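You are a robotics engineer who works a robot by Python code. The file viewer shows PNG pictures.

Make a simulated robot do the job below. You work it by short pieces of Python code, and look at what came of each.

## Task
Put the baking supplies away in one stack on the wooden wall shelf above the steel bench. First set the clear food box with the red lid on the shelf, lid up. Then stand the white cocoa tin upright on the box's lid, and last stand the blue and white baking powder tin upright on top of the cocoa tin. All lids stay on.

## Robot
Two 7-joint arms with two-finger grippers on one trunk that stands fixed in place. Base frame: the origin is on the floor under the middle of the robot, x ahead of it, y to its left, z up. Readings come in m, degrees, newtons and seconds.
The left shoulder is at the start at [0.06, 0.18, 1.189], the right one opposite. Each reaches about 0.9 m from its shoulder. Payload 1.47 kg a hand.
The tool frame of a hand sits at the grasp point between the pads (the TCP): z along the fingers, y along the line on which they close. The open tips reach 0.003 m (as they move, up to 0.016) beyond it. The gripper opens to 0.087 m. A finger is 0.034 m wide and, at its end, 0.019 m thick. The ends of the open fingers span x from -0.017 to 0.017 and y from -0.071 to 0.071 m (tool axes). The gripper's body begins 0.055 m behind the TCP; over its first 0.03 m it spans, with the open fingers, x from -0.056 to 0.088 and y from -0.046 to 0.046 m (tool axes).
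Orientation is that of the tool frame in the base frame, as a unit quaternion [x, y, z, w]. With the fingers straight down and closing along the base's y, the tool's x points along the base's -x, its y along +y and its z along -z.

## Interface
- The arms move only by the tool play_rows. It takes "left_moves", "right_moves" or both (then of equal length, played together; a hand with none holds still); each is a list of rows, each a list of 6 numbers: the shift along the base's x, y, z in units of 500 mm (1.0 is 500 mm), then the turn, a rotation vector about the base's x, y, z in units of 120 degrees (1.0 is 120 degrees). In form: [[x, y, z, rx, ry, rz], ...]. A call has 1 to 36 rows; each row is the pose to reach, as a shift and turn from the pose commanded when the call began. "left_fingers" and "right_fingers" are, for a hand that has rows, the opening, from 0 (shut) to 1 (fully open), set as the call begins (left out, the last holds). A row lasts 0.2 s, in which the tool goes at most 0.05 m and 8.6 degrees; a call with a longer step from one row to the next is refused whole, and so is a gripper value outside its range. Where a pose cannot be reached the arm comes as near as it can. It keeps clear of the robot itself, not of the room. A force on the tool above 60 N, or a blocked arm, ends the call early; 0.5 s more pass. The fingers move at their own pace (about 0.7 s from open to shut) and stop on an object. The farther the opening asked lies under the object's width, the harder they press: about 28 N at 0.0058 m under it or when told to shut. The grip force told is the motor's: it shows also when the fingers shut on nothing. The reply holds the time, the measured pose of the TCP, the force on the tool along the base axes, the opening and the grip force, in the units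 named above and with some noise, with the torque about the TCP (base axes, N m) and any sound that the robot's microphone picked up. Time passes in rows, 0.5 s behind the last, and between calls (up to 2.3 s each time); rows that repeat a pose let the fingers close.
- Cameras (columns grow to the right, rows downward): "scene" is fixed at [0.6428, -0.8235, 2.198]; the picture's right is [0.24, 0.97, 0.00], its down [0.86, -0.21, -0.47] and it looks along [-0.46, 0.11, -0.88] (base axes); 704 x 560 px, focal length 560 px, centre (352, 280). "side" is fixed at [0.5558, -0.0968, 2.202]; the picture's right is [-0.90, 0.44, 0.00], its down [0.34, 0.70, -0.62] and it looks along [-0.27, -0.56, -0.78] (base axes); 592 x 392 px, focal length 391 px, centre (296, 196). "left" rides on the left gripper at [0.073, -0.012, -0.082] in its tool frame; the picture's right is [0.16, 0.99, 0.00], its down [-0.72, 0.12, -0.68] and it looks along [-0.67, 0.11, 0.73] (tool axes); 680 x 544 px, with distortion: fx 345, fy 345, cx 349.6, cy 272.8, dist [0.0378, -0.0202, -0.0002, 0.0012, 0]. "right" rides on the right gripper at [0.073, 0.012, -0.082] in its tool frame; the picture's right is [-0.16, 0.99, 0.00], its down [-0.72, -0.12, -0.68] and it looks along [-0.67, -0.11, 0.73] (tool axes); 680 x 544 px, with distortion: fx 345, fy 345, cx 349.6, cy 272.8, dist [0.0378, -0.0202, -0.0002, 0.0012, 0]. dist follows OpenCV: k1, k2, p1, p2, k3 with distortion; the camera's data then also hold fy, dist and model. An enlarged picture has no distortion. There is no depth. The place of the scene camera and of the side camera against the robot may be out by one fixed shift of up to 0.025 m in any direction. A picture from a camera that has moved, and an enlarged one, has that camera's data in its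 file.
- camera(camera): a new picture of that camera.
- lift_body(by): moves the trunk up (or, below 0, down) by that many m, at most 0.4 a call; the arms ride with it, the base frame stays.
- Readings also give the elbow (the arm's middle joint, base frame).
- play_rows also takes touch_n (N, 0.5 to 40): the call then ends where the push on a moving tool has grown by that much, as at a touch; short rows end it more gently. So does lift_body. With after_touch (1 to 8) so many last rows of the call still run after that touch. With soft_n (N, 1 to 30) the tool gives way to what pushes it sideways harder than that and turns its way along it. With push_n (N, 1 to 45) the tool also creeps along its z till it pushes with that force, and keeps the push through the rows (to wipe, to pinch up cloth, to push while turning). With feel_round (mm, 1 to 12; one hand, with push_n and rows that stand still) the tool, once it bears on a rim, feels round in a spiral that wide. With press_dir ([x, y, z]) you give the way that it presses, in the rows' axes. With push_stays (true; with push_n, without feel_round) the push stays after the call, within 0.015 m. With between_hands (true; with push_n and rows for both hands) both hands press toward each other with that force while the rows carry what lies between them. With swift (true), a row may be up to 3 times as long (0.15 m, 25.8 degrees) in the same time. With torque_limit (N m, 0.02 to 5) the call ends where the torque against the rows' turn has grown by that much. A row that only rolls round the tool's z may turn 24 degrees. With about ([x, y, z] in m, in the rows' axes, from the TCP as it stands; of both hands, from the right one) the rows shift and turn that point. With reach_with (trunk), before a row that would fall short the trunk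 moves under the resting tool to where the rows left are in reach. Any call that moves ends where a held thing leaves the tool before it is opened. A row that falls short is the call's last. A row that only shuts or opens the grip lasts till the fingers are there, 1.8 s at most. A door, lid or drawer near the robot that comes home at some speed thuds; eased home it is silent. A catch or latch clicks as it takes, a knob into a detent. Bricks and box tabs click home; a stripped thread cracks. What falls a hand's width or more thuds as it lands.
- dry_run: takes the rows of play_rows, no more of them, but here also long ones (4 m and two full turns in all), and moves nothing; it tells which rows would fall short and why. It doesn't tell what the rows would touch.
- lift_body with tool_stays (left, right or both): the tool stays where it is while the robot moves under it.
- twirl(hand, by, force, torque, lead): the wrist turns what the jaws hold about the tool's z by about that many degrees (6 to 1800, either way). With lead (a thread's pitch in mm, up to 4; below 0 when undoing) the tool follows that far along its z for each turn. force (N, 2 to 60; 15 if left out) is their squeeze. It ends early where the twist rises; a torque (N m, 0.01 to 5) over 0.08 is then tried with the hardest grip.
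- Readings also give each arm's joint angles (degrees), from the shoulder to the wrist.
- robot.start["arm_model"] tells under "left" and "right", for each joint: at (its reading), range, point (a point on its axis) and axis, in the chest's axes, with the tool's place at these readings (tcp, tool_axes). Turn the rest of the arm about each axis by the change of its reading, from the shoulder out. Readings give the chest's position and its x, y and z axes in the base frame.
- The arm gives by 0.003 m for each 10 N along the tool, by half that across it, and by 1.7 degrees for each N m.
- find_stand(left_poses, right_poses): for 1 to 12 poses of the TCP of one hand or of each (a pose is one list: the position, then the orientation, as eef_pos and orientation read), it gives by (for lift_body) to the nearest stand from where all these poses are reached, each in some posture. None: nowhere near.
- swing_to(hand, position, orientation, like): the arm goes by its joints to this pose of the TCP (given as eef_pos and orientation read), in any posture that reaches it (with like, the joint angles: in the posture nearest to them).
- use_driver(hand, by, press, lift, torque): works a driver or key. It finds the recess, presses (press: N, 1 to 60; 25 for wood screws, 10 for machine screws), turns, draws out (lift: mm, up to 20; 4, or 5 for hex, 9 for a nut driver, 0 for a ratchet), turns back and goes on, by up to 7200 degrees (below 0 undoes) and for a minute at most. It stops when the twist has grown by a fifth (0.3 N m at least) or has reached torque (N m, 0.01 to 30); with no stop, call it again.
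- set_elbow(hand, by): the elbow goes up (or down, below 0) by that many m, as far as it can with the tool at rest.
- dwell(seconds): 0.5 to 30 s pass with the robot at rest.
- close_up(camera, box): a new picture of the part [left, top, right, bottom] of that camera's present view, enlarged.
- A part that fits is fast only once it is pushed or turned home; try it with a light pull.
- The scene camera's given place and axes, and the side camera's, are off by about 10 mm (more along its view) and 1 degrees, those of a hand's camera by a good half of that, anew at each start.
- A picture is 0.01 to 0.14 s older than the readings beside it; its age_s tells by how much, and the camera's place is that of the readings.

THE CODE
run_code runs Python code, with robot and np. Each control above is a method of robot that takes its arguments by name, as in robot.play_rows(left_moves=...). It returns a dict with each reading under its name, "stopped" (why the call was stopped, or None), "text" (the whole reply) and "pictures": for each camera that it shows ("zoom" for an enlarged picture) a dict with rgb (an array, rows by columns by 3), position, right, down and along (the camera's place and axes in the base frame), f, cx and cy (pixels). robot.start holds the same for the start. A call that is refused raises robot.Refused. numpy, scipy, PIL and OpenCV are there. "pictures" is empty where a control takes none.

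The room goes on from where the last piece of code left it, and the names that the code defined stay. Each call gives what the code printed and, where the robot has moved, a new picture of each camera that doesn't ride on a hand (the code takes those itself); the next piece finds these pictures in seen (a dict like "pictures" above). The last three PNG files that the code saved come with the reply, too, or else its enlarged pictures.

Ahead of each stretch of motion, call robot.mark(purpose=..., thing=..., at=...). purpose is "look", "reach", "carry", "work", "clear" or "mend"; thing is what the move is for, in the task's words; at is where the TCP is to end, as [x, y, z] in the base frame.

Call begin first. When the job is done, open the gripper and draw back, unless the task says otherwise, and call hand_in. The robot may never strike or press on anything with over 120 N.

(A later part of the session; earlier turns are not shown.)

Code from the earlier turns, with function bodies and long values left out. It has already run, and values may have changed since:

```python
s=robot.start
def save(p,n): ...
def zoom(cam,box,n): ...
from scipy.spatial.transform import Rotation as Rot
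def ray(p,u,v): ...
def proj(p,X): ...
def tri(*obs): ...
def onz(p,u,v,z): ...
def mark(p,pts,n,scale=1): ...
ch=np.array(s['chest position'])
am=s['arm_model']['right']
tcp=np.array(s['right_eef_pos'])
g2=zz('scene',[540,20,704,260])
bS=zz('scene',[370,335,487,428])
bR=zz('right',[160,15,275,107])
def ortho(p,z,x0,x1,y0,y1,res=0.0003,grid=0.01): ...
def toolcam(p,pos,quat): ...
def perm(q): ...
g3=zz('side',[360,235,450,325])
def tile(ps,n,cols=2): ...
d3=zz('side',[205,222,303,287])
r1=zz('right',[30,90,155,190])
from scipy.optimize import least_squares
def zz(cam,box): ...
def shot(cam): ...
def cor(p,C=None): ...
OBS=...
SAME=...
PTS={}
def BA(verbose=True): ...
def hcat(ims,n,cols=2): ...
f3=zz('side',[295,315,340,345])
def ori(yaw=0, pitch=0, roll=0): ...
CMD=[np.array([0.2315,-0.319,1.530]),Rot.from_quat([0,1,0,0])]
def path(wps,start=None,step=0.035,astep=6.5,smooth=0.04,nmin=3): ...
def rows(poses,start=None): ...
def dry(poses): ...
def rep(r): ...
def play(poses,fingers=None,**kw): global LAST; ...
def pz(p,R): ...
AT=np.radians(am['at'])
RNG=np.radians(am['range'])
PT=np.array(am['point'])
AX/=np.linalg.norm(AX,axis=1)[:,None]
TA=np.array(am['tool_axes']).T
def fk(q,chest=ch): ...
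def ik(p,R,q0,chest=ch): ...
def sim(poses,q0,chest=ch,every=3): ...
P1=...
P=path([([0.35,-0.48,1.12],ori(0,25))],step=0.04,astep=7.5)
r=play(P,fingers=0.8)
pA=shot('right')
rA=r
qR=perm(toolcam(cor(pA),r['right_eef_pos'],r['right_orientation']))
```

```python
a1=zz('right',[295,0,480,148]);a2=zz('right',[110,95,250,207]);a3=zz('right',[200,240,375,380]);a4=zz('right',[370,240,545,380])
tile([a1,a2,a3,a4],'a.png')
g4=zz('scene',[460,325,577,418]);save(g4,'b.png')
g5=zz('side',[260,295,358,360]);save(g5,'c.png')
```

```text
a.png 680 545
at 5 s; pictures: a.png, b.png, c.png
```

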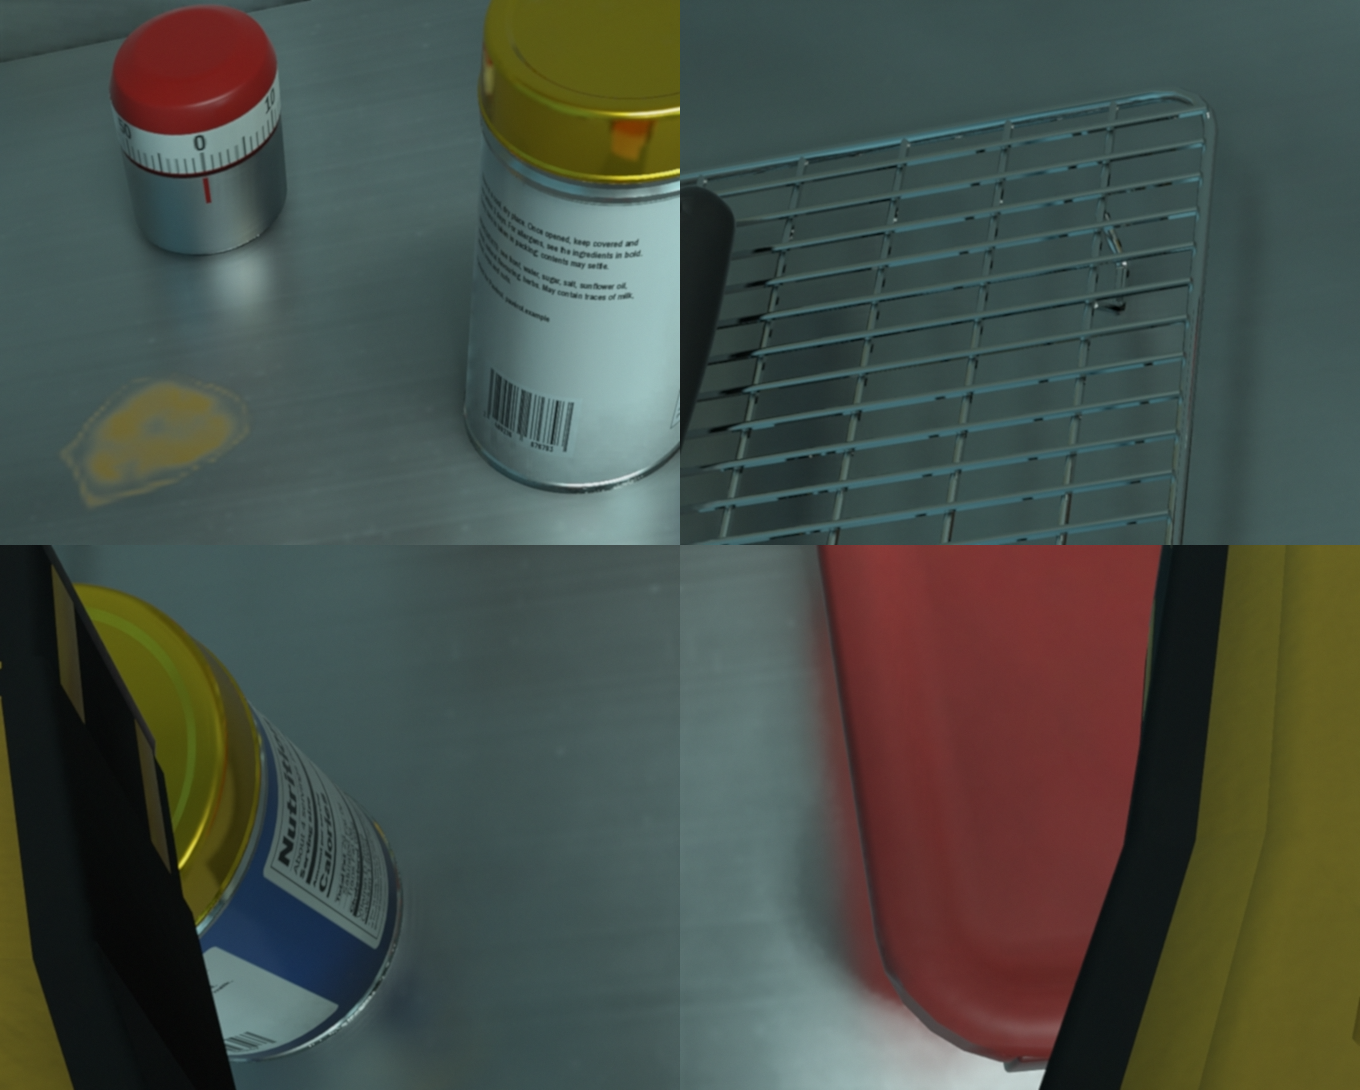

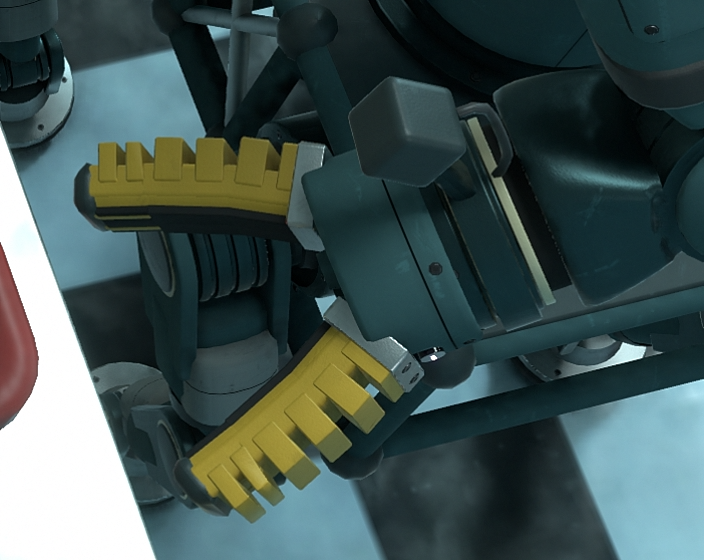

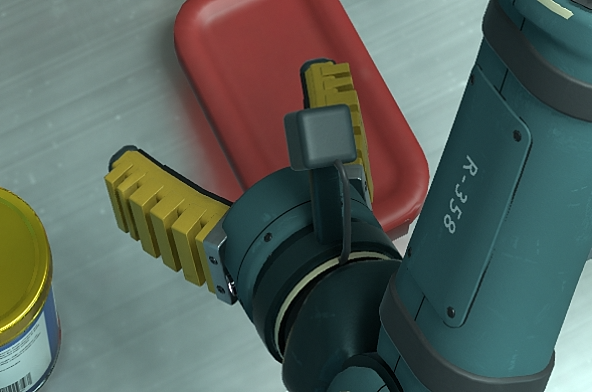

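```python
OBS['timer'].append((a1,208,202));OBS['stain1'].append((a1,87,508));OBS['stain2'].append((a1,60,456));OBS['stain3'].append((a1,158,431))
OBS['rack2'].append((a2,1113-680,124));OBS['bplab2'].append((a3,337,1006-545));OBS['cobar'].append((a1,528,411))
BA()
P=path([([0.30,-0.41,0.96],ori(0,5)),([0.2685,-0.405,0.89],ori())],step=0.035,astep=6)
dry(P)
r=play(P,fingers=1.0)
pB=shot('right');save(pB,'a.png');rB=r
b1=zz('right',[170,0,510,272]);save(b1,'b.png')
```

```text
scene [-0.0171 -0.0099  0.0114] [ 0.1333  0.4384 -0.0958]
side [ 0.0018 -0.0076  0.0022] [0.2395 0.4131 0.0645]
right [-0.0032  0.0007  0.0094] [0.2369 0.3789 0.1145]
left [ 0.0018  0.0009 -0.0035] [-0.1157 -0.031   0.3045]
bp [ 0.4739 -0.5304  0.9815] [[-0.8, 0.1], [0.9, 0.5], [0.1, 0.9]]
cocoa [ 0.2289 -0.799   0.9822] [[0.1, -1.4], [0.7, -0.1]]
bplab1 [ 0.4494 -0.5012  0.9484] [[-0.9, -1.2], [0.9, 0.2], [-1.4, 1.5]]
bplab2 [ 0.4496 -0.4998  0.8658] [[0.9, -0.7], [3.5, -0.6], [-0.2, -4.1], [-1.9, -1.2]]
cobar [ 0.2542 -0.7706  0.8835] [[1.5, 1.0], [-1.7, 1.2], [-0.2, 1.0]]
rack1 [ 0.5718 -0.4641  0.8705] [[0.5, -1.2], [-1.9, -3.4], [-0.1, 6.1]]
rack2 [ 0.5738 -0.8401  0.8712] [[0.2, -0.0], [-8.9, -1.2], [-1.6, 2.2]]
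clip1 [ 0.2953 -0.4691  0.913 ] [[1.6, 2.4], [-2.3, 0.9]]
clip2 [ 0.2466 -0.4685  0.913 ] [[-0.6, -0.8], [0.8, -0.4]]
stain1 [ 0.4071 -0.7888  0.854 ] [[-1.8, 0.4], [-0.3, -0.5], [0.2, 1.0], [2.1, 0.6]]
stain2 [ 0.4178 -0.8179  0.8528] [[0.4, 0.3], [-0.4, -0.3], [-0.8, 0.0]]
stain3 [ 0.3788 -0.8243  0.8518] [[0.1, -0.4], [2.4, 1.3], [2.5, -2.8]]
timer [ 0.3508 -0.9037  0.8796] [[-0.7, -0.1], [0.5, -0.4], [0.3, -0.4]]
shelfNF [ 0.5508 -0.8119  1.3663] [[0.4, 0.4], [0.4, 0.9], [-0.7, -0.1]]
shelfNFb [ 0.5514 -0.8122  1.3461] [[0.3, -0.7], [-1.1, -0.5], [1.1, 0.4]]
shelfFF [-0.4539 -0.8133  1.3662] [[0.0, 0.0], [0.2, -0.0]]
knot1 [ 0.1296 -0.8748  1.3663] [[0.2, 0.1], [-0.1, 0.2]]
knot2 [ 0.1287 -0.9726  1.366 ] [[-1.0, 0.3], [0.0, -1.1]]
knot3 [-0.3139 -0.8747  1.3663] [[0.5, -0.5], [0.1, 0.7]]
ocap [-0.2735 -0.9343  1.4706] [[-0.2, 0.4], [-0.1, -0.4]]
skim [ 0.7018 -0.5832  0.8675] [[-0.1, 1.1], [0.3, -0.7]]
bowl [1.0047 0.5639 0.0144] [[0.5, 0.7], [-0.4, -0.8]]
known [ 0.0005 -0.0022  0.0002]
known [ 0.0003 -0.002   0.0003]
known [ 0.0027  0.0017 -0.0006]
known [ 0.0014  0.0009 -0.0001]
cost 45.18650784947536
every row is in reach
stopped None | t 7.0 pos [0.2666, -0.4057, 0.8905] cmd [ 0.2685 -0.405   0.89  ] roterr [-0.06 -0.06 -0.06]
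F [0.2, 0.0, -0.4] M [-0.03, -0.02, -0.02] open 0.0867 grip 0.1 q [20.2, 77.5, -9.6, 130.0, -103.8, 109.7, 30.8] elbow [0.3986, -0.3168, 1.1847] chest [0.0299, -0.0004, 1.1888]
  > right joints allow a turn about the tool's z of: [140.0, -200.0]
at 7 s; pictures: scene, side, a.png, b.png
```

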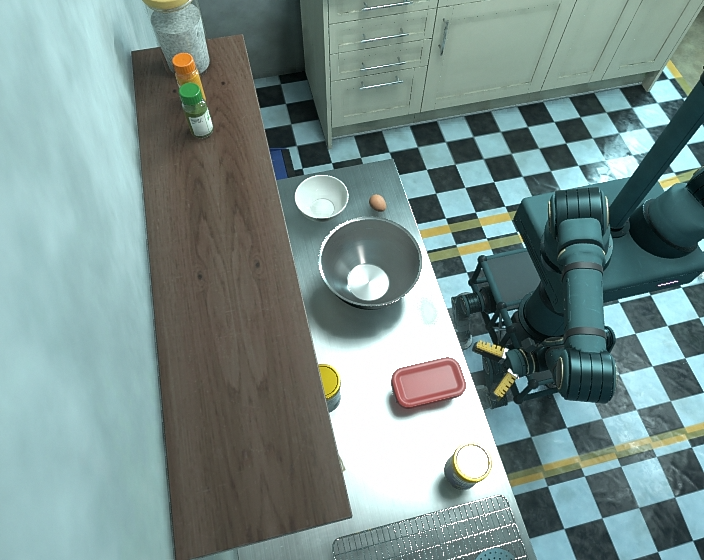

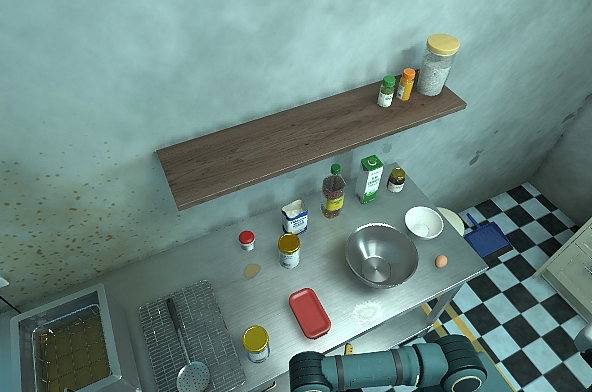

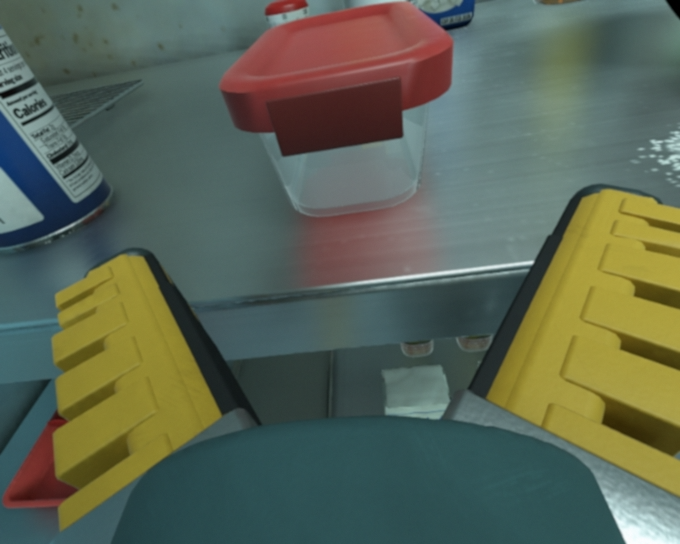

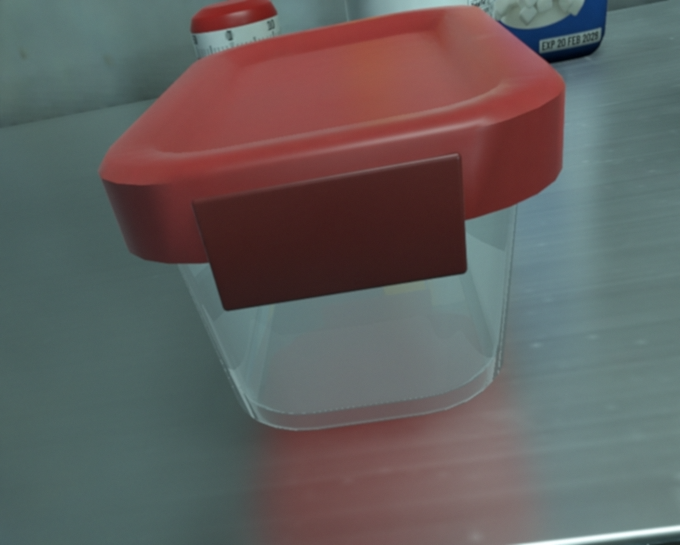

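```python
OBS['clip1']=[(f3,259,296),(bR,654,326),(b1,194,202)]
OBS['clip2']=[(f3,432,216),(bR,601,137),(b1,460,154)]
OBS['clip3']=[(f3,256,329),(bR,662,313),(b1,224,311)]
OBS['clip4']=[(f3,428,243),(bR,612,119),(b1,468,272)]
OBS['timer0']=[(b1,229,35),(a1,199,143),(r1,220,261),(d3,269,526-392)]
SAME.append((['clip3','clip4'],2,.001))
BA()
zb=np.mean([PTS['stain%d'%i][2] for i in(1,2,3)]);print(zb)
for u,v in[(255,420),(300,430),(380,421),(450,407),(493,382)]: print('bottom',onz(cor(b1),u,v,zb))
for u,v in[(200,303),(520,263)]: print('edge',onz(cor(pB),u,v,zb))
for p,u,v in[(bS,520,0),(bS,703,510)]: print('edge scene',onz(cor(p),u,v,zb))
def ony(p,u,v,y):
    o,d=ray(p,u,v);return o+d*(y-o[1])/d[1]
for u,v in[(180,265),(516,206),(245,405),(499,370)]: print('side',ony(cor(b1),u,v,-0.497))
for u,v in[(101,178),(564,85),(128,252),(562,172)]: print('lid',ony(cor(b1),u,v,-0.49))
```

```text
scene [-0.015  -0.0105  0.017 ] [ 0.2001  0.5417 -0.0697]
side [ 0.0016 -0.0081  0.0061] [0.1322 0.5378 0.0767]
right [-0.0027  0.0029  0.0088] [0.3734 0.4465 0.2896]
left [ 0.0013  0.0013 -0.0044] [-0.0662  0.0287  0.3262]
bp [ 0.4719 -0.5275  0.9854] [[-0.3, 0.4], [1.0, 0.4], [-0.3, 0.6]]
cocoa [ 0.2279 -0.7942  0.9856] [[0.1, -1.8], [0.9, -0.2]]
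bplab1 [ 0.4476 -0.4982  0.9526] [[-0.9, -0.9], [0.6, -0.0], [-1.2, 1.7]]
bplab2 [ 0.4479 -0.4974  0.8695] [[0.7, -0.8], [1.6, -0.9], [-0.9, -4.7], [-2.2, 0.6]]
cobar [ 0.2531 -0.7666  0.8859] [[0.8, 1.0], [-1.4, 0.9], [0.1, 0.8]]
rack1 [ 0.5691 -0.4614  0.8745] [[0.7, -0.9], [-2.4, -4.4], [0.1, 5.5]]
rack2 [ 0.5703 -0.8352  0.8748] [[-0.3, -0.7], [-9.5, -1.5], [-3.2, 2.8]]
clip1 [ 0.2939 -0.4656  0.9205] [[2.3, 2.7], [-2.2, 2.6], [1.5, -0.4]]
clip2 [ 0.2457 -0.4648  0.9209] [[-0.1, -0.1], [0.0, -1.4], [-2.1, 0.1]]
stain1 [ 0.405  -0.7839  0.8579] [[-1.6, 0.4], [-0.4, -0.6], [0.2, 1.1], [1.8, 0.7]]
stain2 [ 0.4156 -0.8128  0.8566] [[0.7, 0.3], [-0.6, -0.4], [-1.2, 0.2]]
stain3 [ 0.3768 -0.8192  0.8555] [[0.2, -0.5], [2.3, 1.3], [2.3, -2.7]]
timer [ 0.3489 -0.8983  0.8829] [[-0.6, -0.2], [0.5, -0.6], [-0.0, -0.5]]
shelfNF [ 0.5482 -0.8079  1.3675] [[0.4, 0.4], [0.6, 0.9], [-0.7, -0.2]]
shelfNFb [ 0.5487 -0.8082  1.3475] [[0.3, -0.7], [-0.9, -0.5], [1.1, 0.4]]
shelfFF [-0.4505 -0.8081  1.3675] [[0.1, 0.1], [-0.1, 0.1]]
knot1 [ 0.1297 -0.8698  1.3676] [[0.1, 0.1], [-0.1, 0.1]]
knot2 [ 0.1287 -0.9669  1.3671] [[-1.1, 0.2], [0.1, -1.2]]
knot3 [-0.3112 -0.8692  1.3676] [[0.5, -0.5], [0.1, 0.7]]
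ocap [-0.2709 -0.9286  1.4712] [[-0.3, 0.4], [-0.1, -0.4]]
skim [ 0.6987 -0.5799  0.8713] [[-0.1, 1.3], [0.3, -0.8]]
bowl [1.0006 0.5643 0.022 ] [[0.3, 0.5], [-0.1, -0.5]]
clip3 [ 0.2945 -0.4657  0.8994] [[-0.5, -0.9], [1.2, 0.4], [1.1, -0.2]]
clip4 [ 0.245  -0.4652  0.8996] [[0.0, -0.1], [0.1, 0.3], [0.4, 0.2]]
timer0 [ 0.3488 -0.8974  0.9065] [[1.0, 0.9], [0.4, -2.2], [1.0, 0.4], [-0.1, 0.6]]
known [ 0.0008 -0.0022  0.0001]
known [ 0.0005 -0.002   0.0002]
known [ 0.0024  0.0003 -0.0013]
known [ 0.0013 -0.0003 -0.001 ]
cost 50.10866178672243
0.8566818020071706
bottom [ 0.3024 -0.4933  0.8567]
bottom [ 0.2893 -0.4851  0.8567]
bottom [ 0.2679 -0.484   0.8567]
bottom [ 0.2494 -0.486   0.8567]
bottom [ 0.2368 -0.4953  0.8567]
edge [ 0.3387 -0.4299  0.8567]
edge [ 0.2062 -0.431   0.8567]
edge scene [ 0.1476 -0.4287  0.8567]
edge scene [ 0.3721 -0.4289  0.8567]
side [ 0.31   -0.497   0.8995]
side [ 0.2302 -0.497   0.9001]
side [ 0.3049 -0.497   0.8596]
side [ 0.2349 -0.497   0.8591]
lid [ 0.3184 -0.49    0.922 ]
lid [ 0.2219 -0.49    0.9235]
lid [ 0.3186 -0.49    0.9065]
lid [ 0.2217 -0.49    0.9076]
at 7 s; pictures: none, as the robot has not moved
```

```python
R0=Rot.from_quat(s['right_orientation'])
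for a,b in [((147,158),(950,659)),((192,221),(1030,640)),((163,115),(985,605)),((208,182),(1070,585))]:
    X,e=tri((cor(g3),*a),(cor(g2),b[0]/1.6,b[1]/1.6));print(R0.inv().apply(X-tcp),e)
q4=perm(toolcam(cor(g4),rA['right_eef_pos'],rA['right_orientation']))
ortho(q4,0.0,-0.03,0.16,-0.1,0.1,res=0.00025).save('a.png')
g6=zz('scene',[385,315,555,450]);save(g6,'b.png')
pB=shot('right')
qR=perm(toolcam(cor(pB),rB['right_eef_pos'],rB['right_orientation']))
ortho(qR,0.017,-0.03,0.09,-0.1,0.1,res=0.0002).save('c.png')
```

```text
[-0.0565 -0.0151 -0.0657] [0.0009, 0.0009]
[-0.0562  0.0157 -0.0668] [0.0009, 0.0009]
[-0.0543 -0.0167 -0.0948] [0.0001, 0.0001]
[-0.0547  0.0147 -0.096 ] [0.0008, 0.0008]
at 7 s; pictures: a.png, b.png, c.png
```

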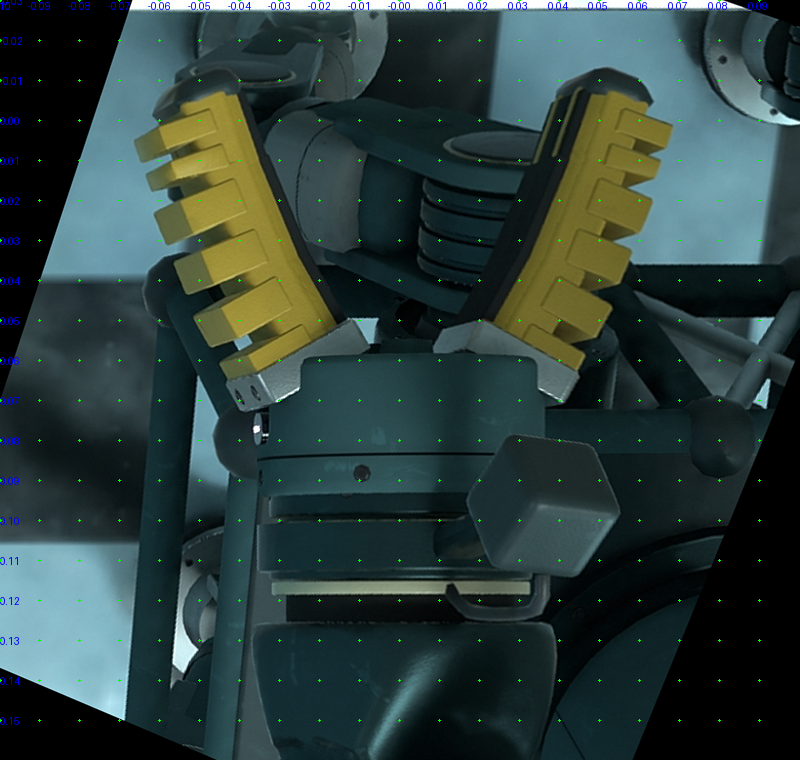

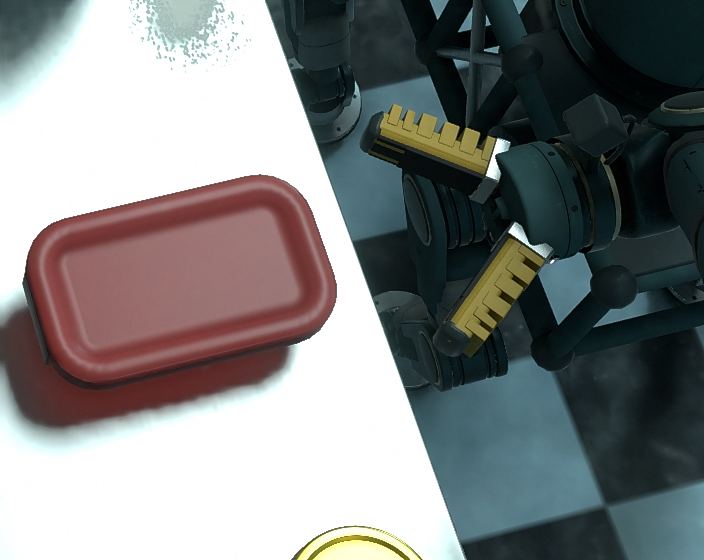

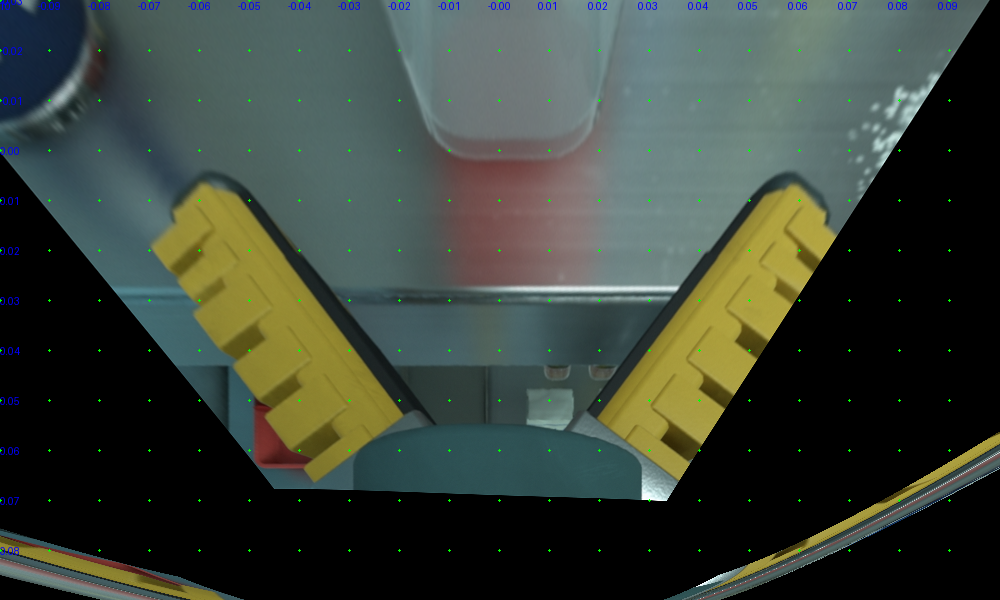

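```python
CMD[0]=CMD[0]+[-0.0015,-0.0005,0]
robot.mark(purpose='reach',thing='clear food box with the red lid',at=[0.270,-0.493,0.881])
P=path([([0.270,-0.455,0.883],ori(0,12)),([0.270,-0.493,0.881],ori(0,13))],step=0.012,astep=3,smooth=0.015)
dry(P)
r=play(P,touch_n=4)
pC=shot('right');save(pC,'a.png')
g6=zz('scene',[385,315,555,450]);save(g6,'b.png')
g7=zz('side',[275,280,395,360]);save(g7,'c.png')
```

```text
every row is in reach
stopped None | t 10.9 pos [0.2696, -0.4917, 0.8797] cmd [ 0.27  -0.493  0.881] roterr [-0.14  0.    0.  ]
F [0.0, -0.2, 1.1] M [0.0, 0.0, -0.02] open 0.0867 grip 0.0 q [20.4, 68.1, -22.7, 130.8, -121.4, 87.6, 25.3] elbow [0.3835, -0.3427, 1.2394] chest [0.0297, 0.0005, 1.1891]
  > right joints allow a turn about the tool's z of: [170.0, -240.0]
at 11 s; pictures: scene, side, a.png, b.png, c.png
```

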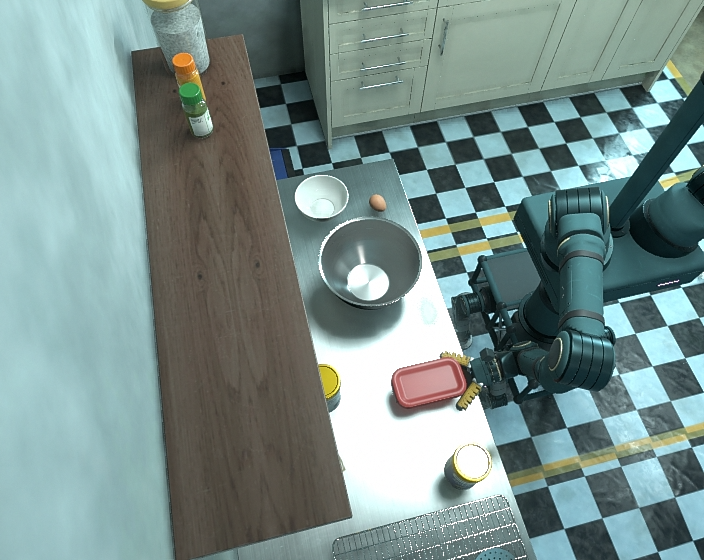

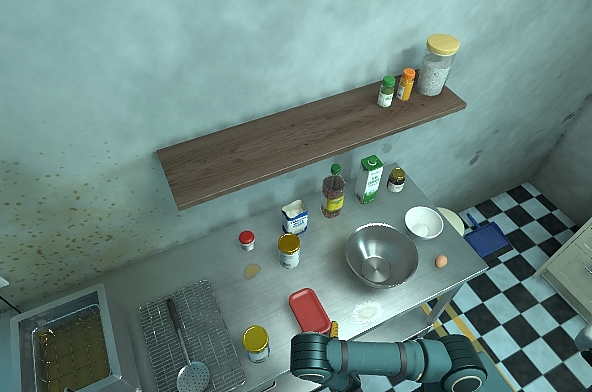

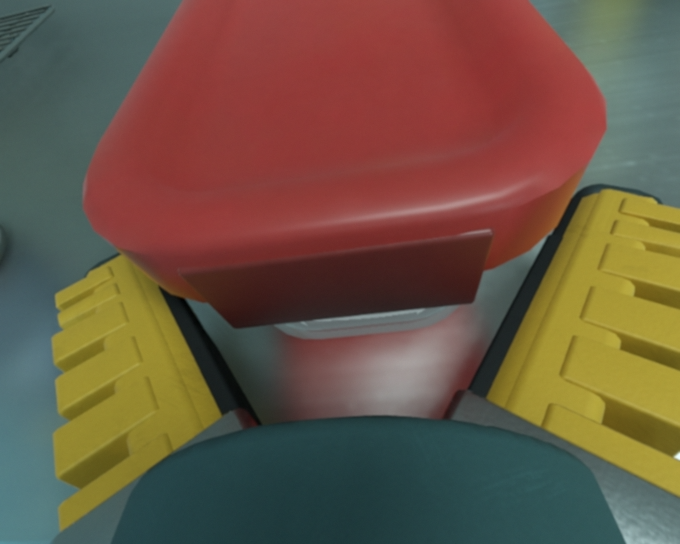

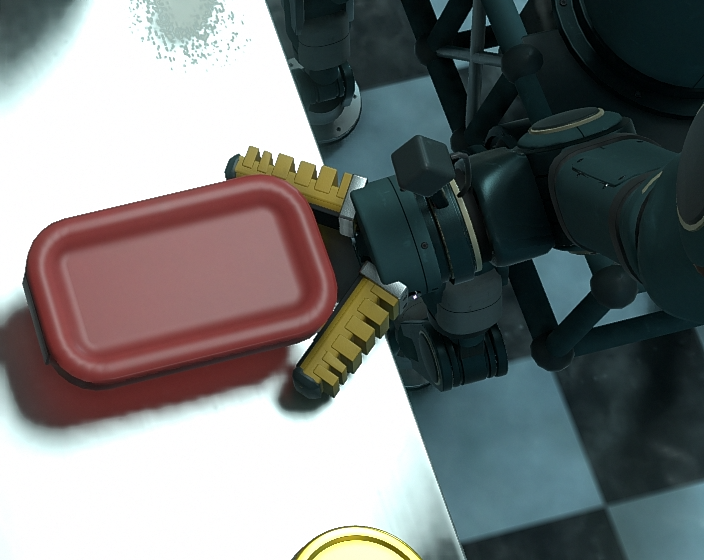

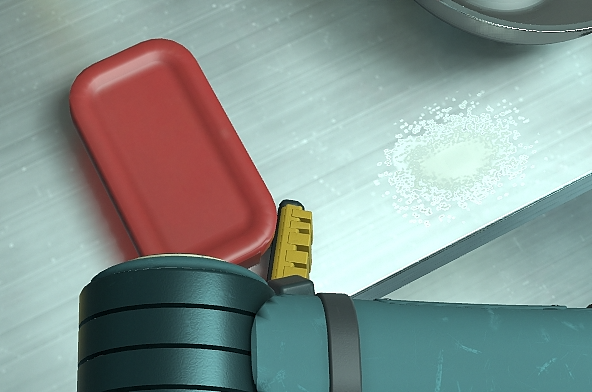

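```python
for n,(u,v) in dict(clip1=(178,272),clip2=(494,229),clip3=(236,329),clip4=(475,302)).items(): OBS[n].append((pC,u,v))
BA(False)
for n in('clip1','clip2','clip3','clip4','stain1','shelfNF','knot1','cocoa','bp'):print(n,PTS[n])
def hold(n): return [(CMD[0].copy(),CMD[1])]*n
r=play(hold(1),fingers=0.0)
pD=shot('right');save(pD,'a.png')
g6=zz('scene',[385,315,555,450]);save(g6,'b.png')
g7=zz('side',[275,280,395,360]);save(g7,'c.png')
```

```text
scene [-0.0169 -0.0112  0.0175] [ 0.1734  0.6383 -0.077 ]
side [ 0.0027 -0.0101  0.0065] [0.0548 0.5005 0.0901]
right [-0.003   0.0014  0.0083] [0.2281 0.4538 0.3125]
left [ 0.0015  0.0012 -0.005 ] [-0.1271 -0.0077  0.3381]
cost 52.63038216053532
clip1 [ 0.2939 -0.4652  0.9218]
clip2 [ 0.2459 -0.4646  0.9222]
clip3 [ 0.2944 -0.4653  0.9006]
clip4 [ 0.2452 -0.4649  0.9009]
stain1 [ 0.405  -0.7836  0.8587]
shelfNF [ 0.5476 -0.8084  1.3676]
knot1 [ 0.1293 -0.8699  1.3676]
cocoa [ 0.2279 -0.794   0.9856]
bp [ 0.4717 -0.5274  0.986 ]
stopped None | t 12.1 pos [0.2696, -0.4913, 0.88] cmd [ 0.27  -0.493  0.881] roterr [-0.14 -0.   -0.  ]
F [-0.7, 0.2, 0.2] M [0.03, -0.01, -0.01] open 0.0619 grip 29.6 q [20.3, 68.1, -22.7, 130.8, -121.4, 87.5, 25.2] elbow [0.3835, -0.3427, 1.2394] chest [0.0297, 0.0005, 1.1891]
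  > right joints allow a turn about the tool's z of: [170.0, -240.0]
at 12 s; pictures: scene, side, a.png, b.png, c.png
```

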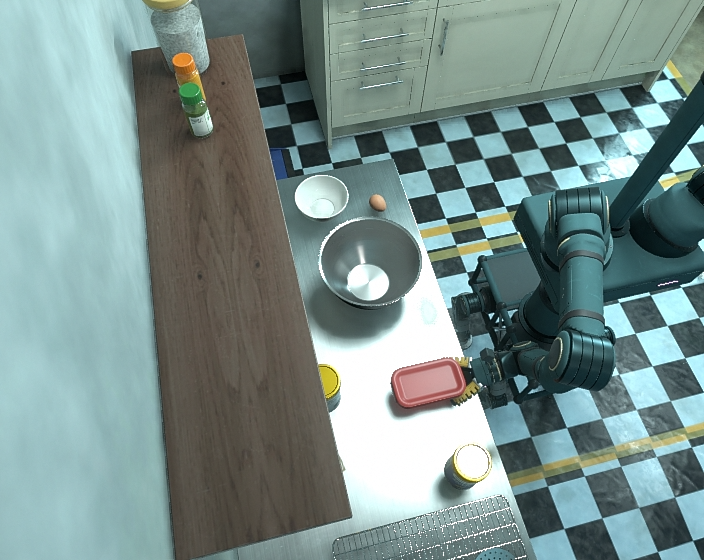

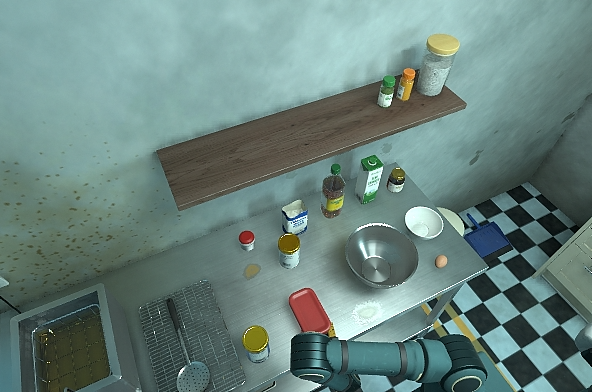

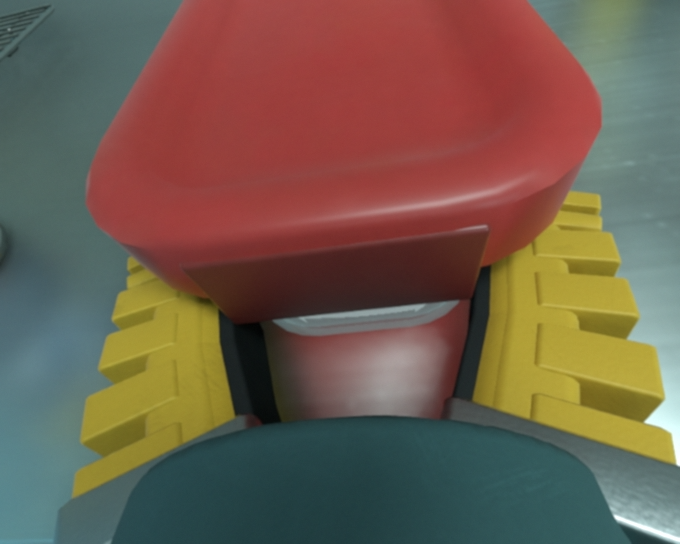

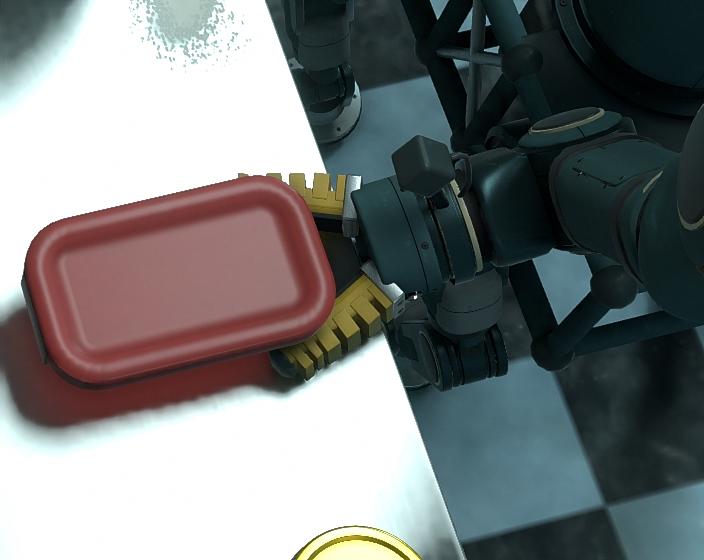

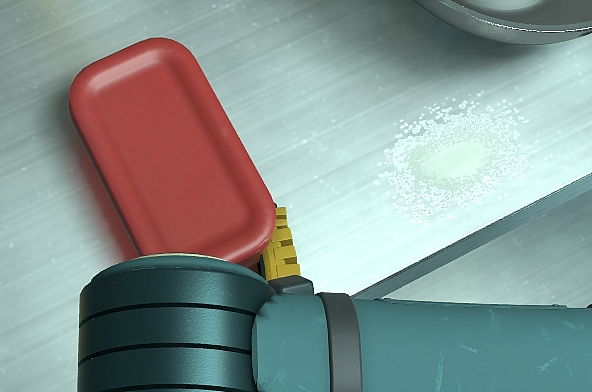

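```python
robot.mark(purpose='carry',thing='clear food box with the red lid',at=[0.17,-0.835,1.39])
c0=np.array(r['chest position'])
r=robot.lift_body(by=0.04);CMD[0]=CMD[0]+[0,0,0.04];rep(r)
pE=shot('right');save(pE,'a.png')
g6=zz('scene',[385,315,555,450]);save(g6,'b.png')
g7=zz('side',[275,280,395,360]);save(g7,'c.png')
```

```text
stopped None | t 13.3 pos [0.2711, -0.4934, 0.92] cmd [ 0.27  -0.493  0.921] roterr [0.03 0.05 0.06]
F [-0.5, -0.4, -0.5] M [0.04, 0.0, -0.02] open 0.0608 grip 27.9 q [20.6, 67.9, -22.6, 130.8, -121.6, 87.6, 25.0] elbow [0.3825, -0.3456, 1.279] chest [0.0292, -0.0002, 1.2292]
at 13 s; pictures: scene, side, a.png, b.png, c.png
```

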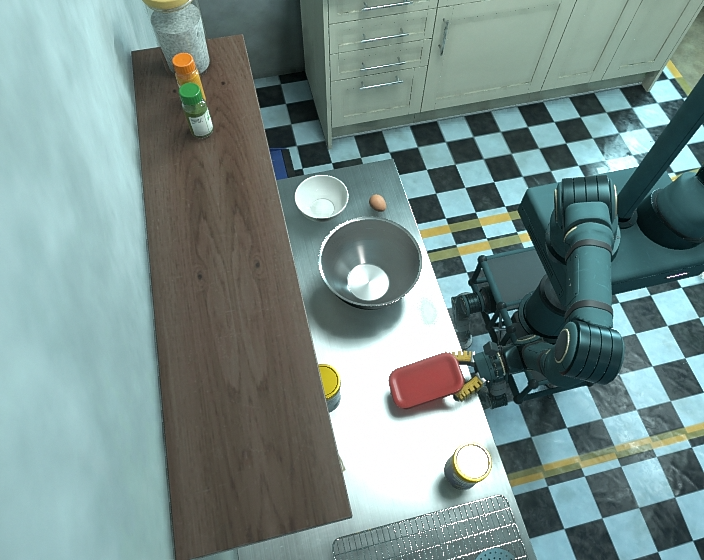

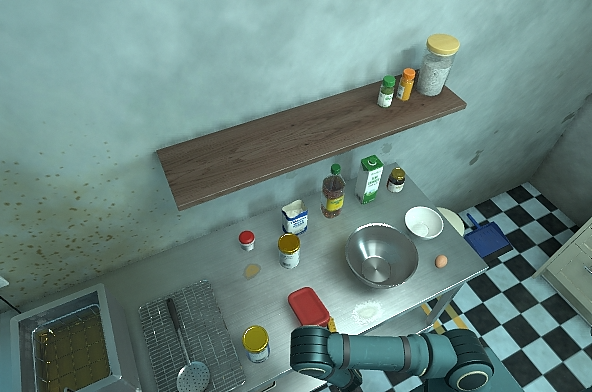

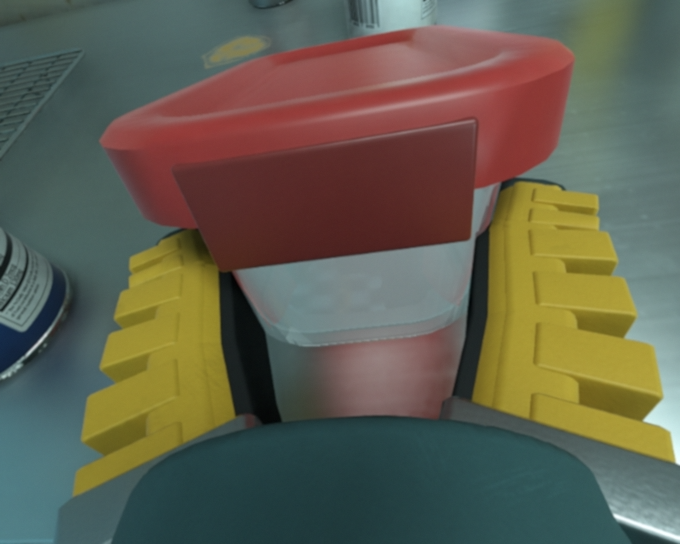

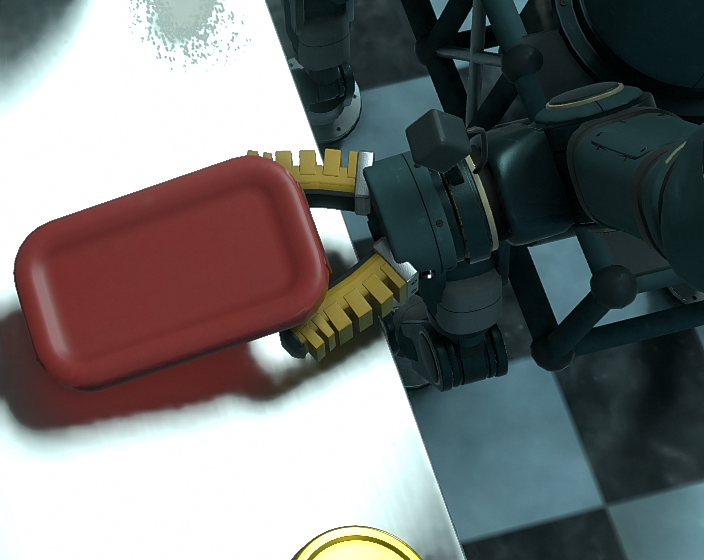

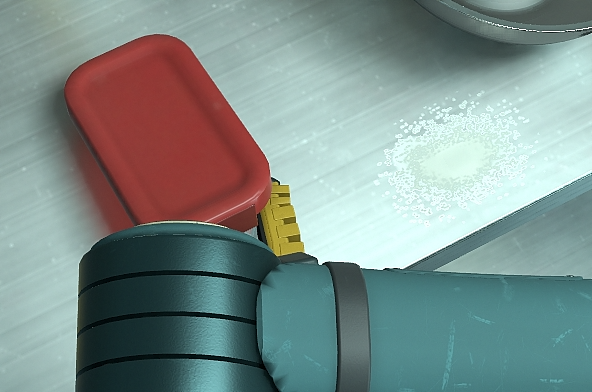

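```python
CL=np.array([PTS['clip%d'%i] for i in(1,2,3,4)])
def boxpose(obs,x0=np.zeros(6)):
    c=CL.mean(0)
    def f(x):
        X=Rot.from_rotvec(x[3:]).apply(CL-c)+c+x[:3]
        return np.concatenate([(proj(cor(p),X)-np.array(uv)).ravel() for p,uv in obs])
    so=least_squares(f,x0);print('shift',so.x[:3],'rot',np.degrees(so.x[3:]),'res',so.fun.round(1));return so.x
xD=boxpose([(pD,[(183,268),(490,225),(235,324),(471,298)])])
xE=boxpose([(pE,[(172,167),(478,118),(220,272),(473,239)])],np.array([0,0,.04,0.3,0,0]))
ims=[]
for p,pos in((pD,[0.2696,-0.4913,0.88]),(pE,r['right_eef_pos'])):
    ims.append(ortho(perm(toolcam(cor(p),pos,r['right_orientation'])),0.015,-0.03,0.08,-0.07,0.07,res=0.0002))
hcat(ims,'a.png')
for yaw,pit,roll in[(0,0,90),(0,0,-90),(0,-10,90),(0,-10,-90)]:
    P=path([([0.27,-0.41,0.881],ori(0,13)),([0.27,-0.37,0.885],ori(0,10)),([0.27,-0.37,0.888],ori(yaw,pit,roll)),([0.27,-0.41,0.893],ori(yaw,pit,roll))],smooth=0,astep=8)
    print(yaw,pit,roll,len(P));dry(P)
```

```text
shift [-0.     -0.001  -0.0006] rot [ 0.6512 -0.8023  1.1267] res [ 0.1 -0.8 -0.5  1.  -0.4  0.8  0.9 -1.2]
shift [-0.     -0.0112  0.0486] rot [18.9376 -0.4122  0.5601] res [ 0.4  0.5  0.3 -0.4 -0.5 -0.3 -0.3  0.2]
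0 0 90 19
every row is in reach
0 0 -90 19
every row is in reach
0 -10 90 19
every row is in reach
0 -10 -90 19
every row is in reach
at 13 s; pictures: scene, side, a.png
```

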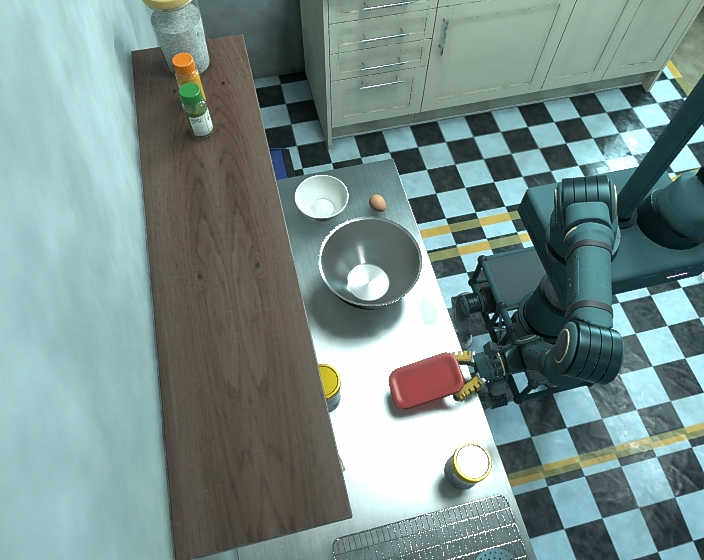

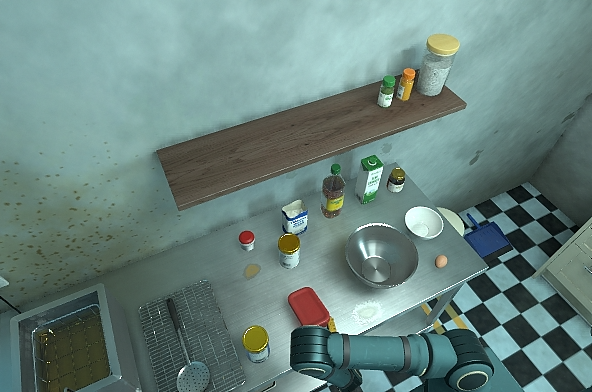

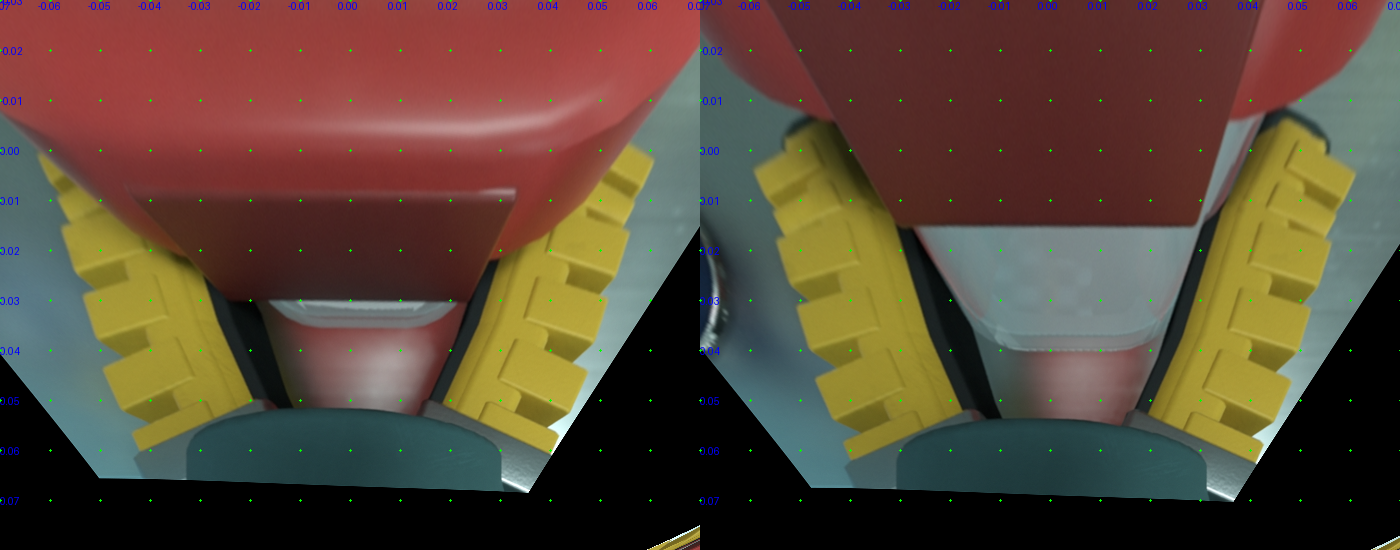

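```python
def W(*l): return [(np.array(p,float),R) for p,R in l]
for roll in (90,-90):
  for pit in (-5,-10):
    P=W(([0.27,-0.4065,0.881],ori(0,13)),([0.27,-0.365,0.883],ori(0,8)),([0.27,-0.36,0.885],ori(0,pit,roll)),([0.27,-0.395,0.892],ori(0,pit,roll)),
      ([0.27,-0.42,0.95],ori(0,pit,roll)),([0.29,-0.56,1.10],ori(0,pit,roll)),([0.26,-0.60,1.30],ori(0,pit,roll)),([0.22,-0.62,1.44],ori(0,pit,roll)),([0.18,-0.775,1.44],ori(0,pit,roll)),([0.18,-0.775,1.40],ori(0,pit,roll)),
      ([0.18,-0.74,1.40],ori(0,pit,roll)),([0.18,-0.74,1.395],ori(0,10,0)),([0.18,-0.83,1.395],ori(0,10,0)))
    print(roll,pit);dry(P)
```

```text
90 -5
every row is in reach
90 -10
every row is in reach
-90 -5
every row is in reach
-90 -10
every row is in reach
at 13 s; pictures: scene, side
```

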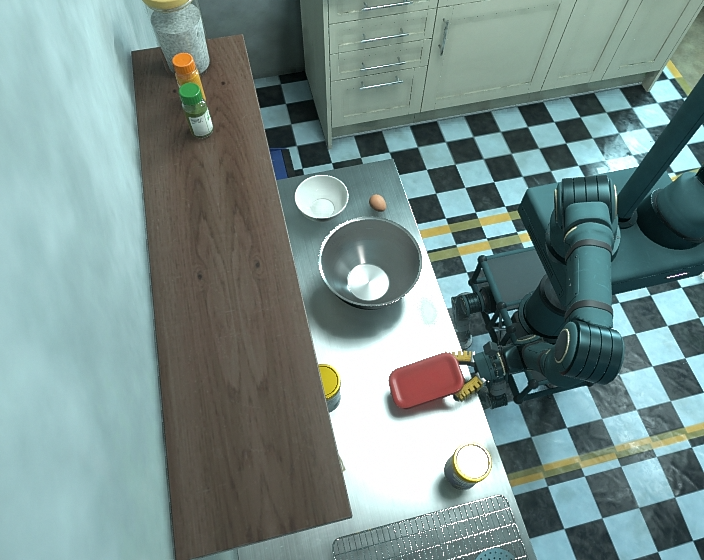

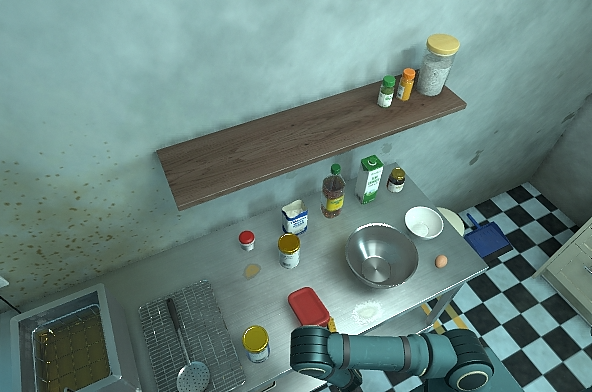

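```python
robot.mark(purpose='mend',thing='clear food box with the red lid',at=[0.27,-0.407,0.8815])
P=path([([0.270,-0.43,0.886],ori(0,13)),([0.270,-0.407,0.8815],ori(0,13))],step=0.014,astep=3,smooth=0.015)
r=play(P)
pF=shot('right');save(pF,'a.png')
g6=zz('scene',[400,315,570,450]);save(g6,'b.png')
g7=zz('side',[275,295,395,375]);save(g7,'c.png')
```

```text
stopped None | t 15.6 pos [0.27, -0.4056, 0.8812] cmd [ 0.27   -0.407   0.8815] roterr [-0.03 -0.01  0.11]
F [0.7, 0.7, -1.0] M [0.03, 0.0, -0.01] open 0.0604 grip 26.0 q [17.0, 78.6, -13.1, 128.7, -109.8, 94.2, 29.7] elbow [0.4038, -0.2995, 1.2215] chest [0.0291, -0.0001, 1.2293]
  > right joints allow a turn about the tool's z of: [150.0, -210.0]
at 16 s; pictures: scene, side, a.png, b.png, c.png
```

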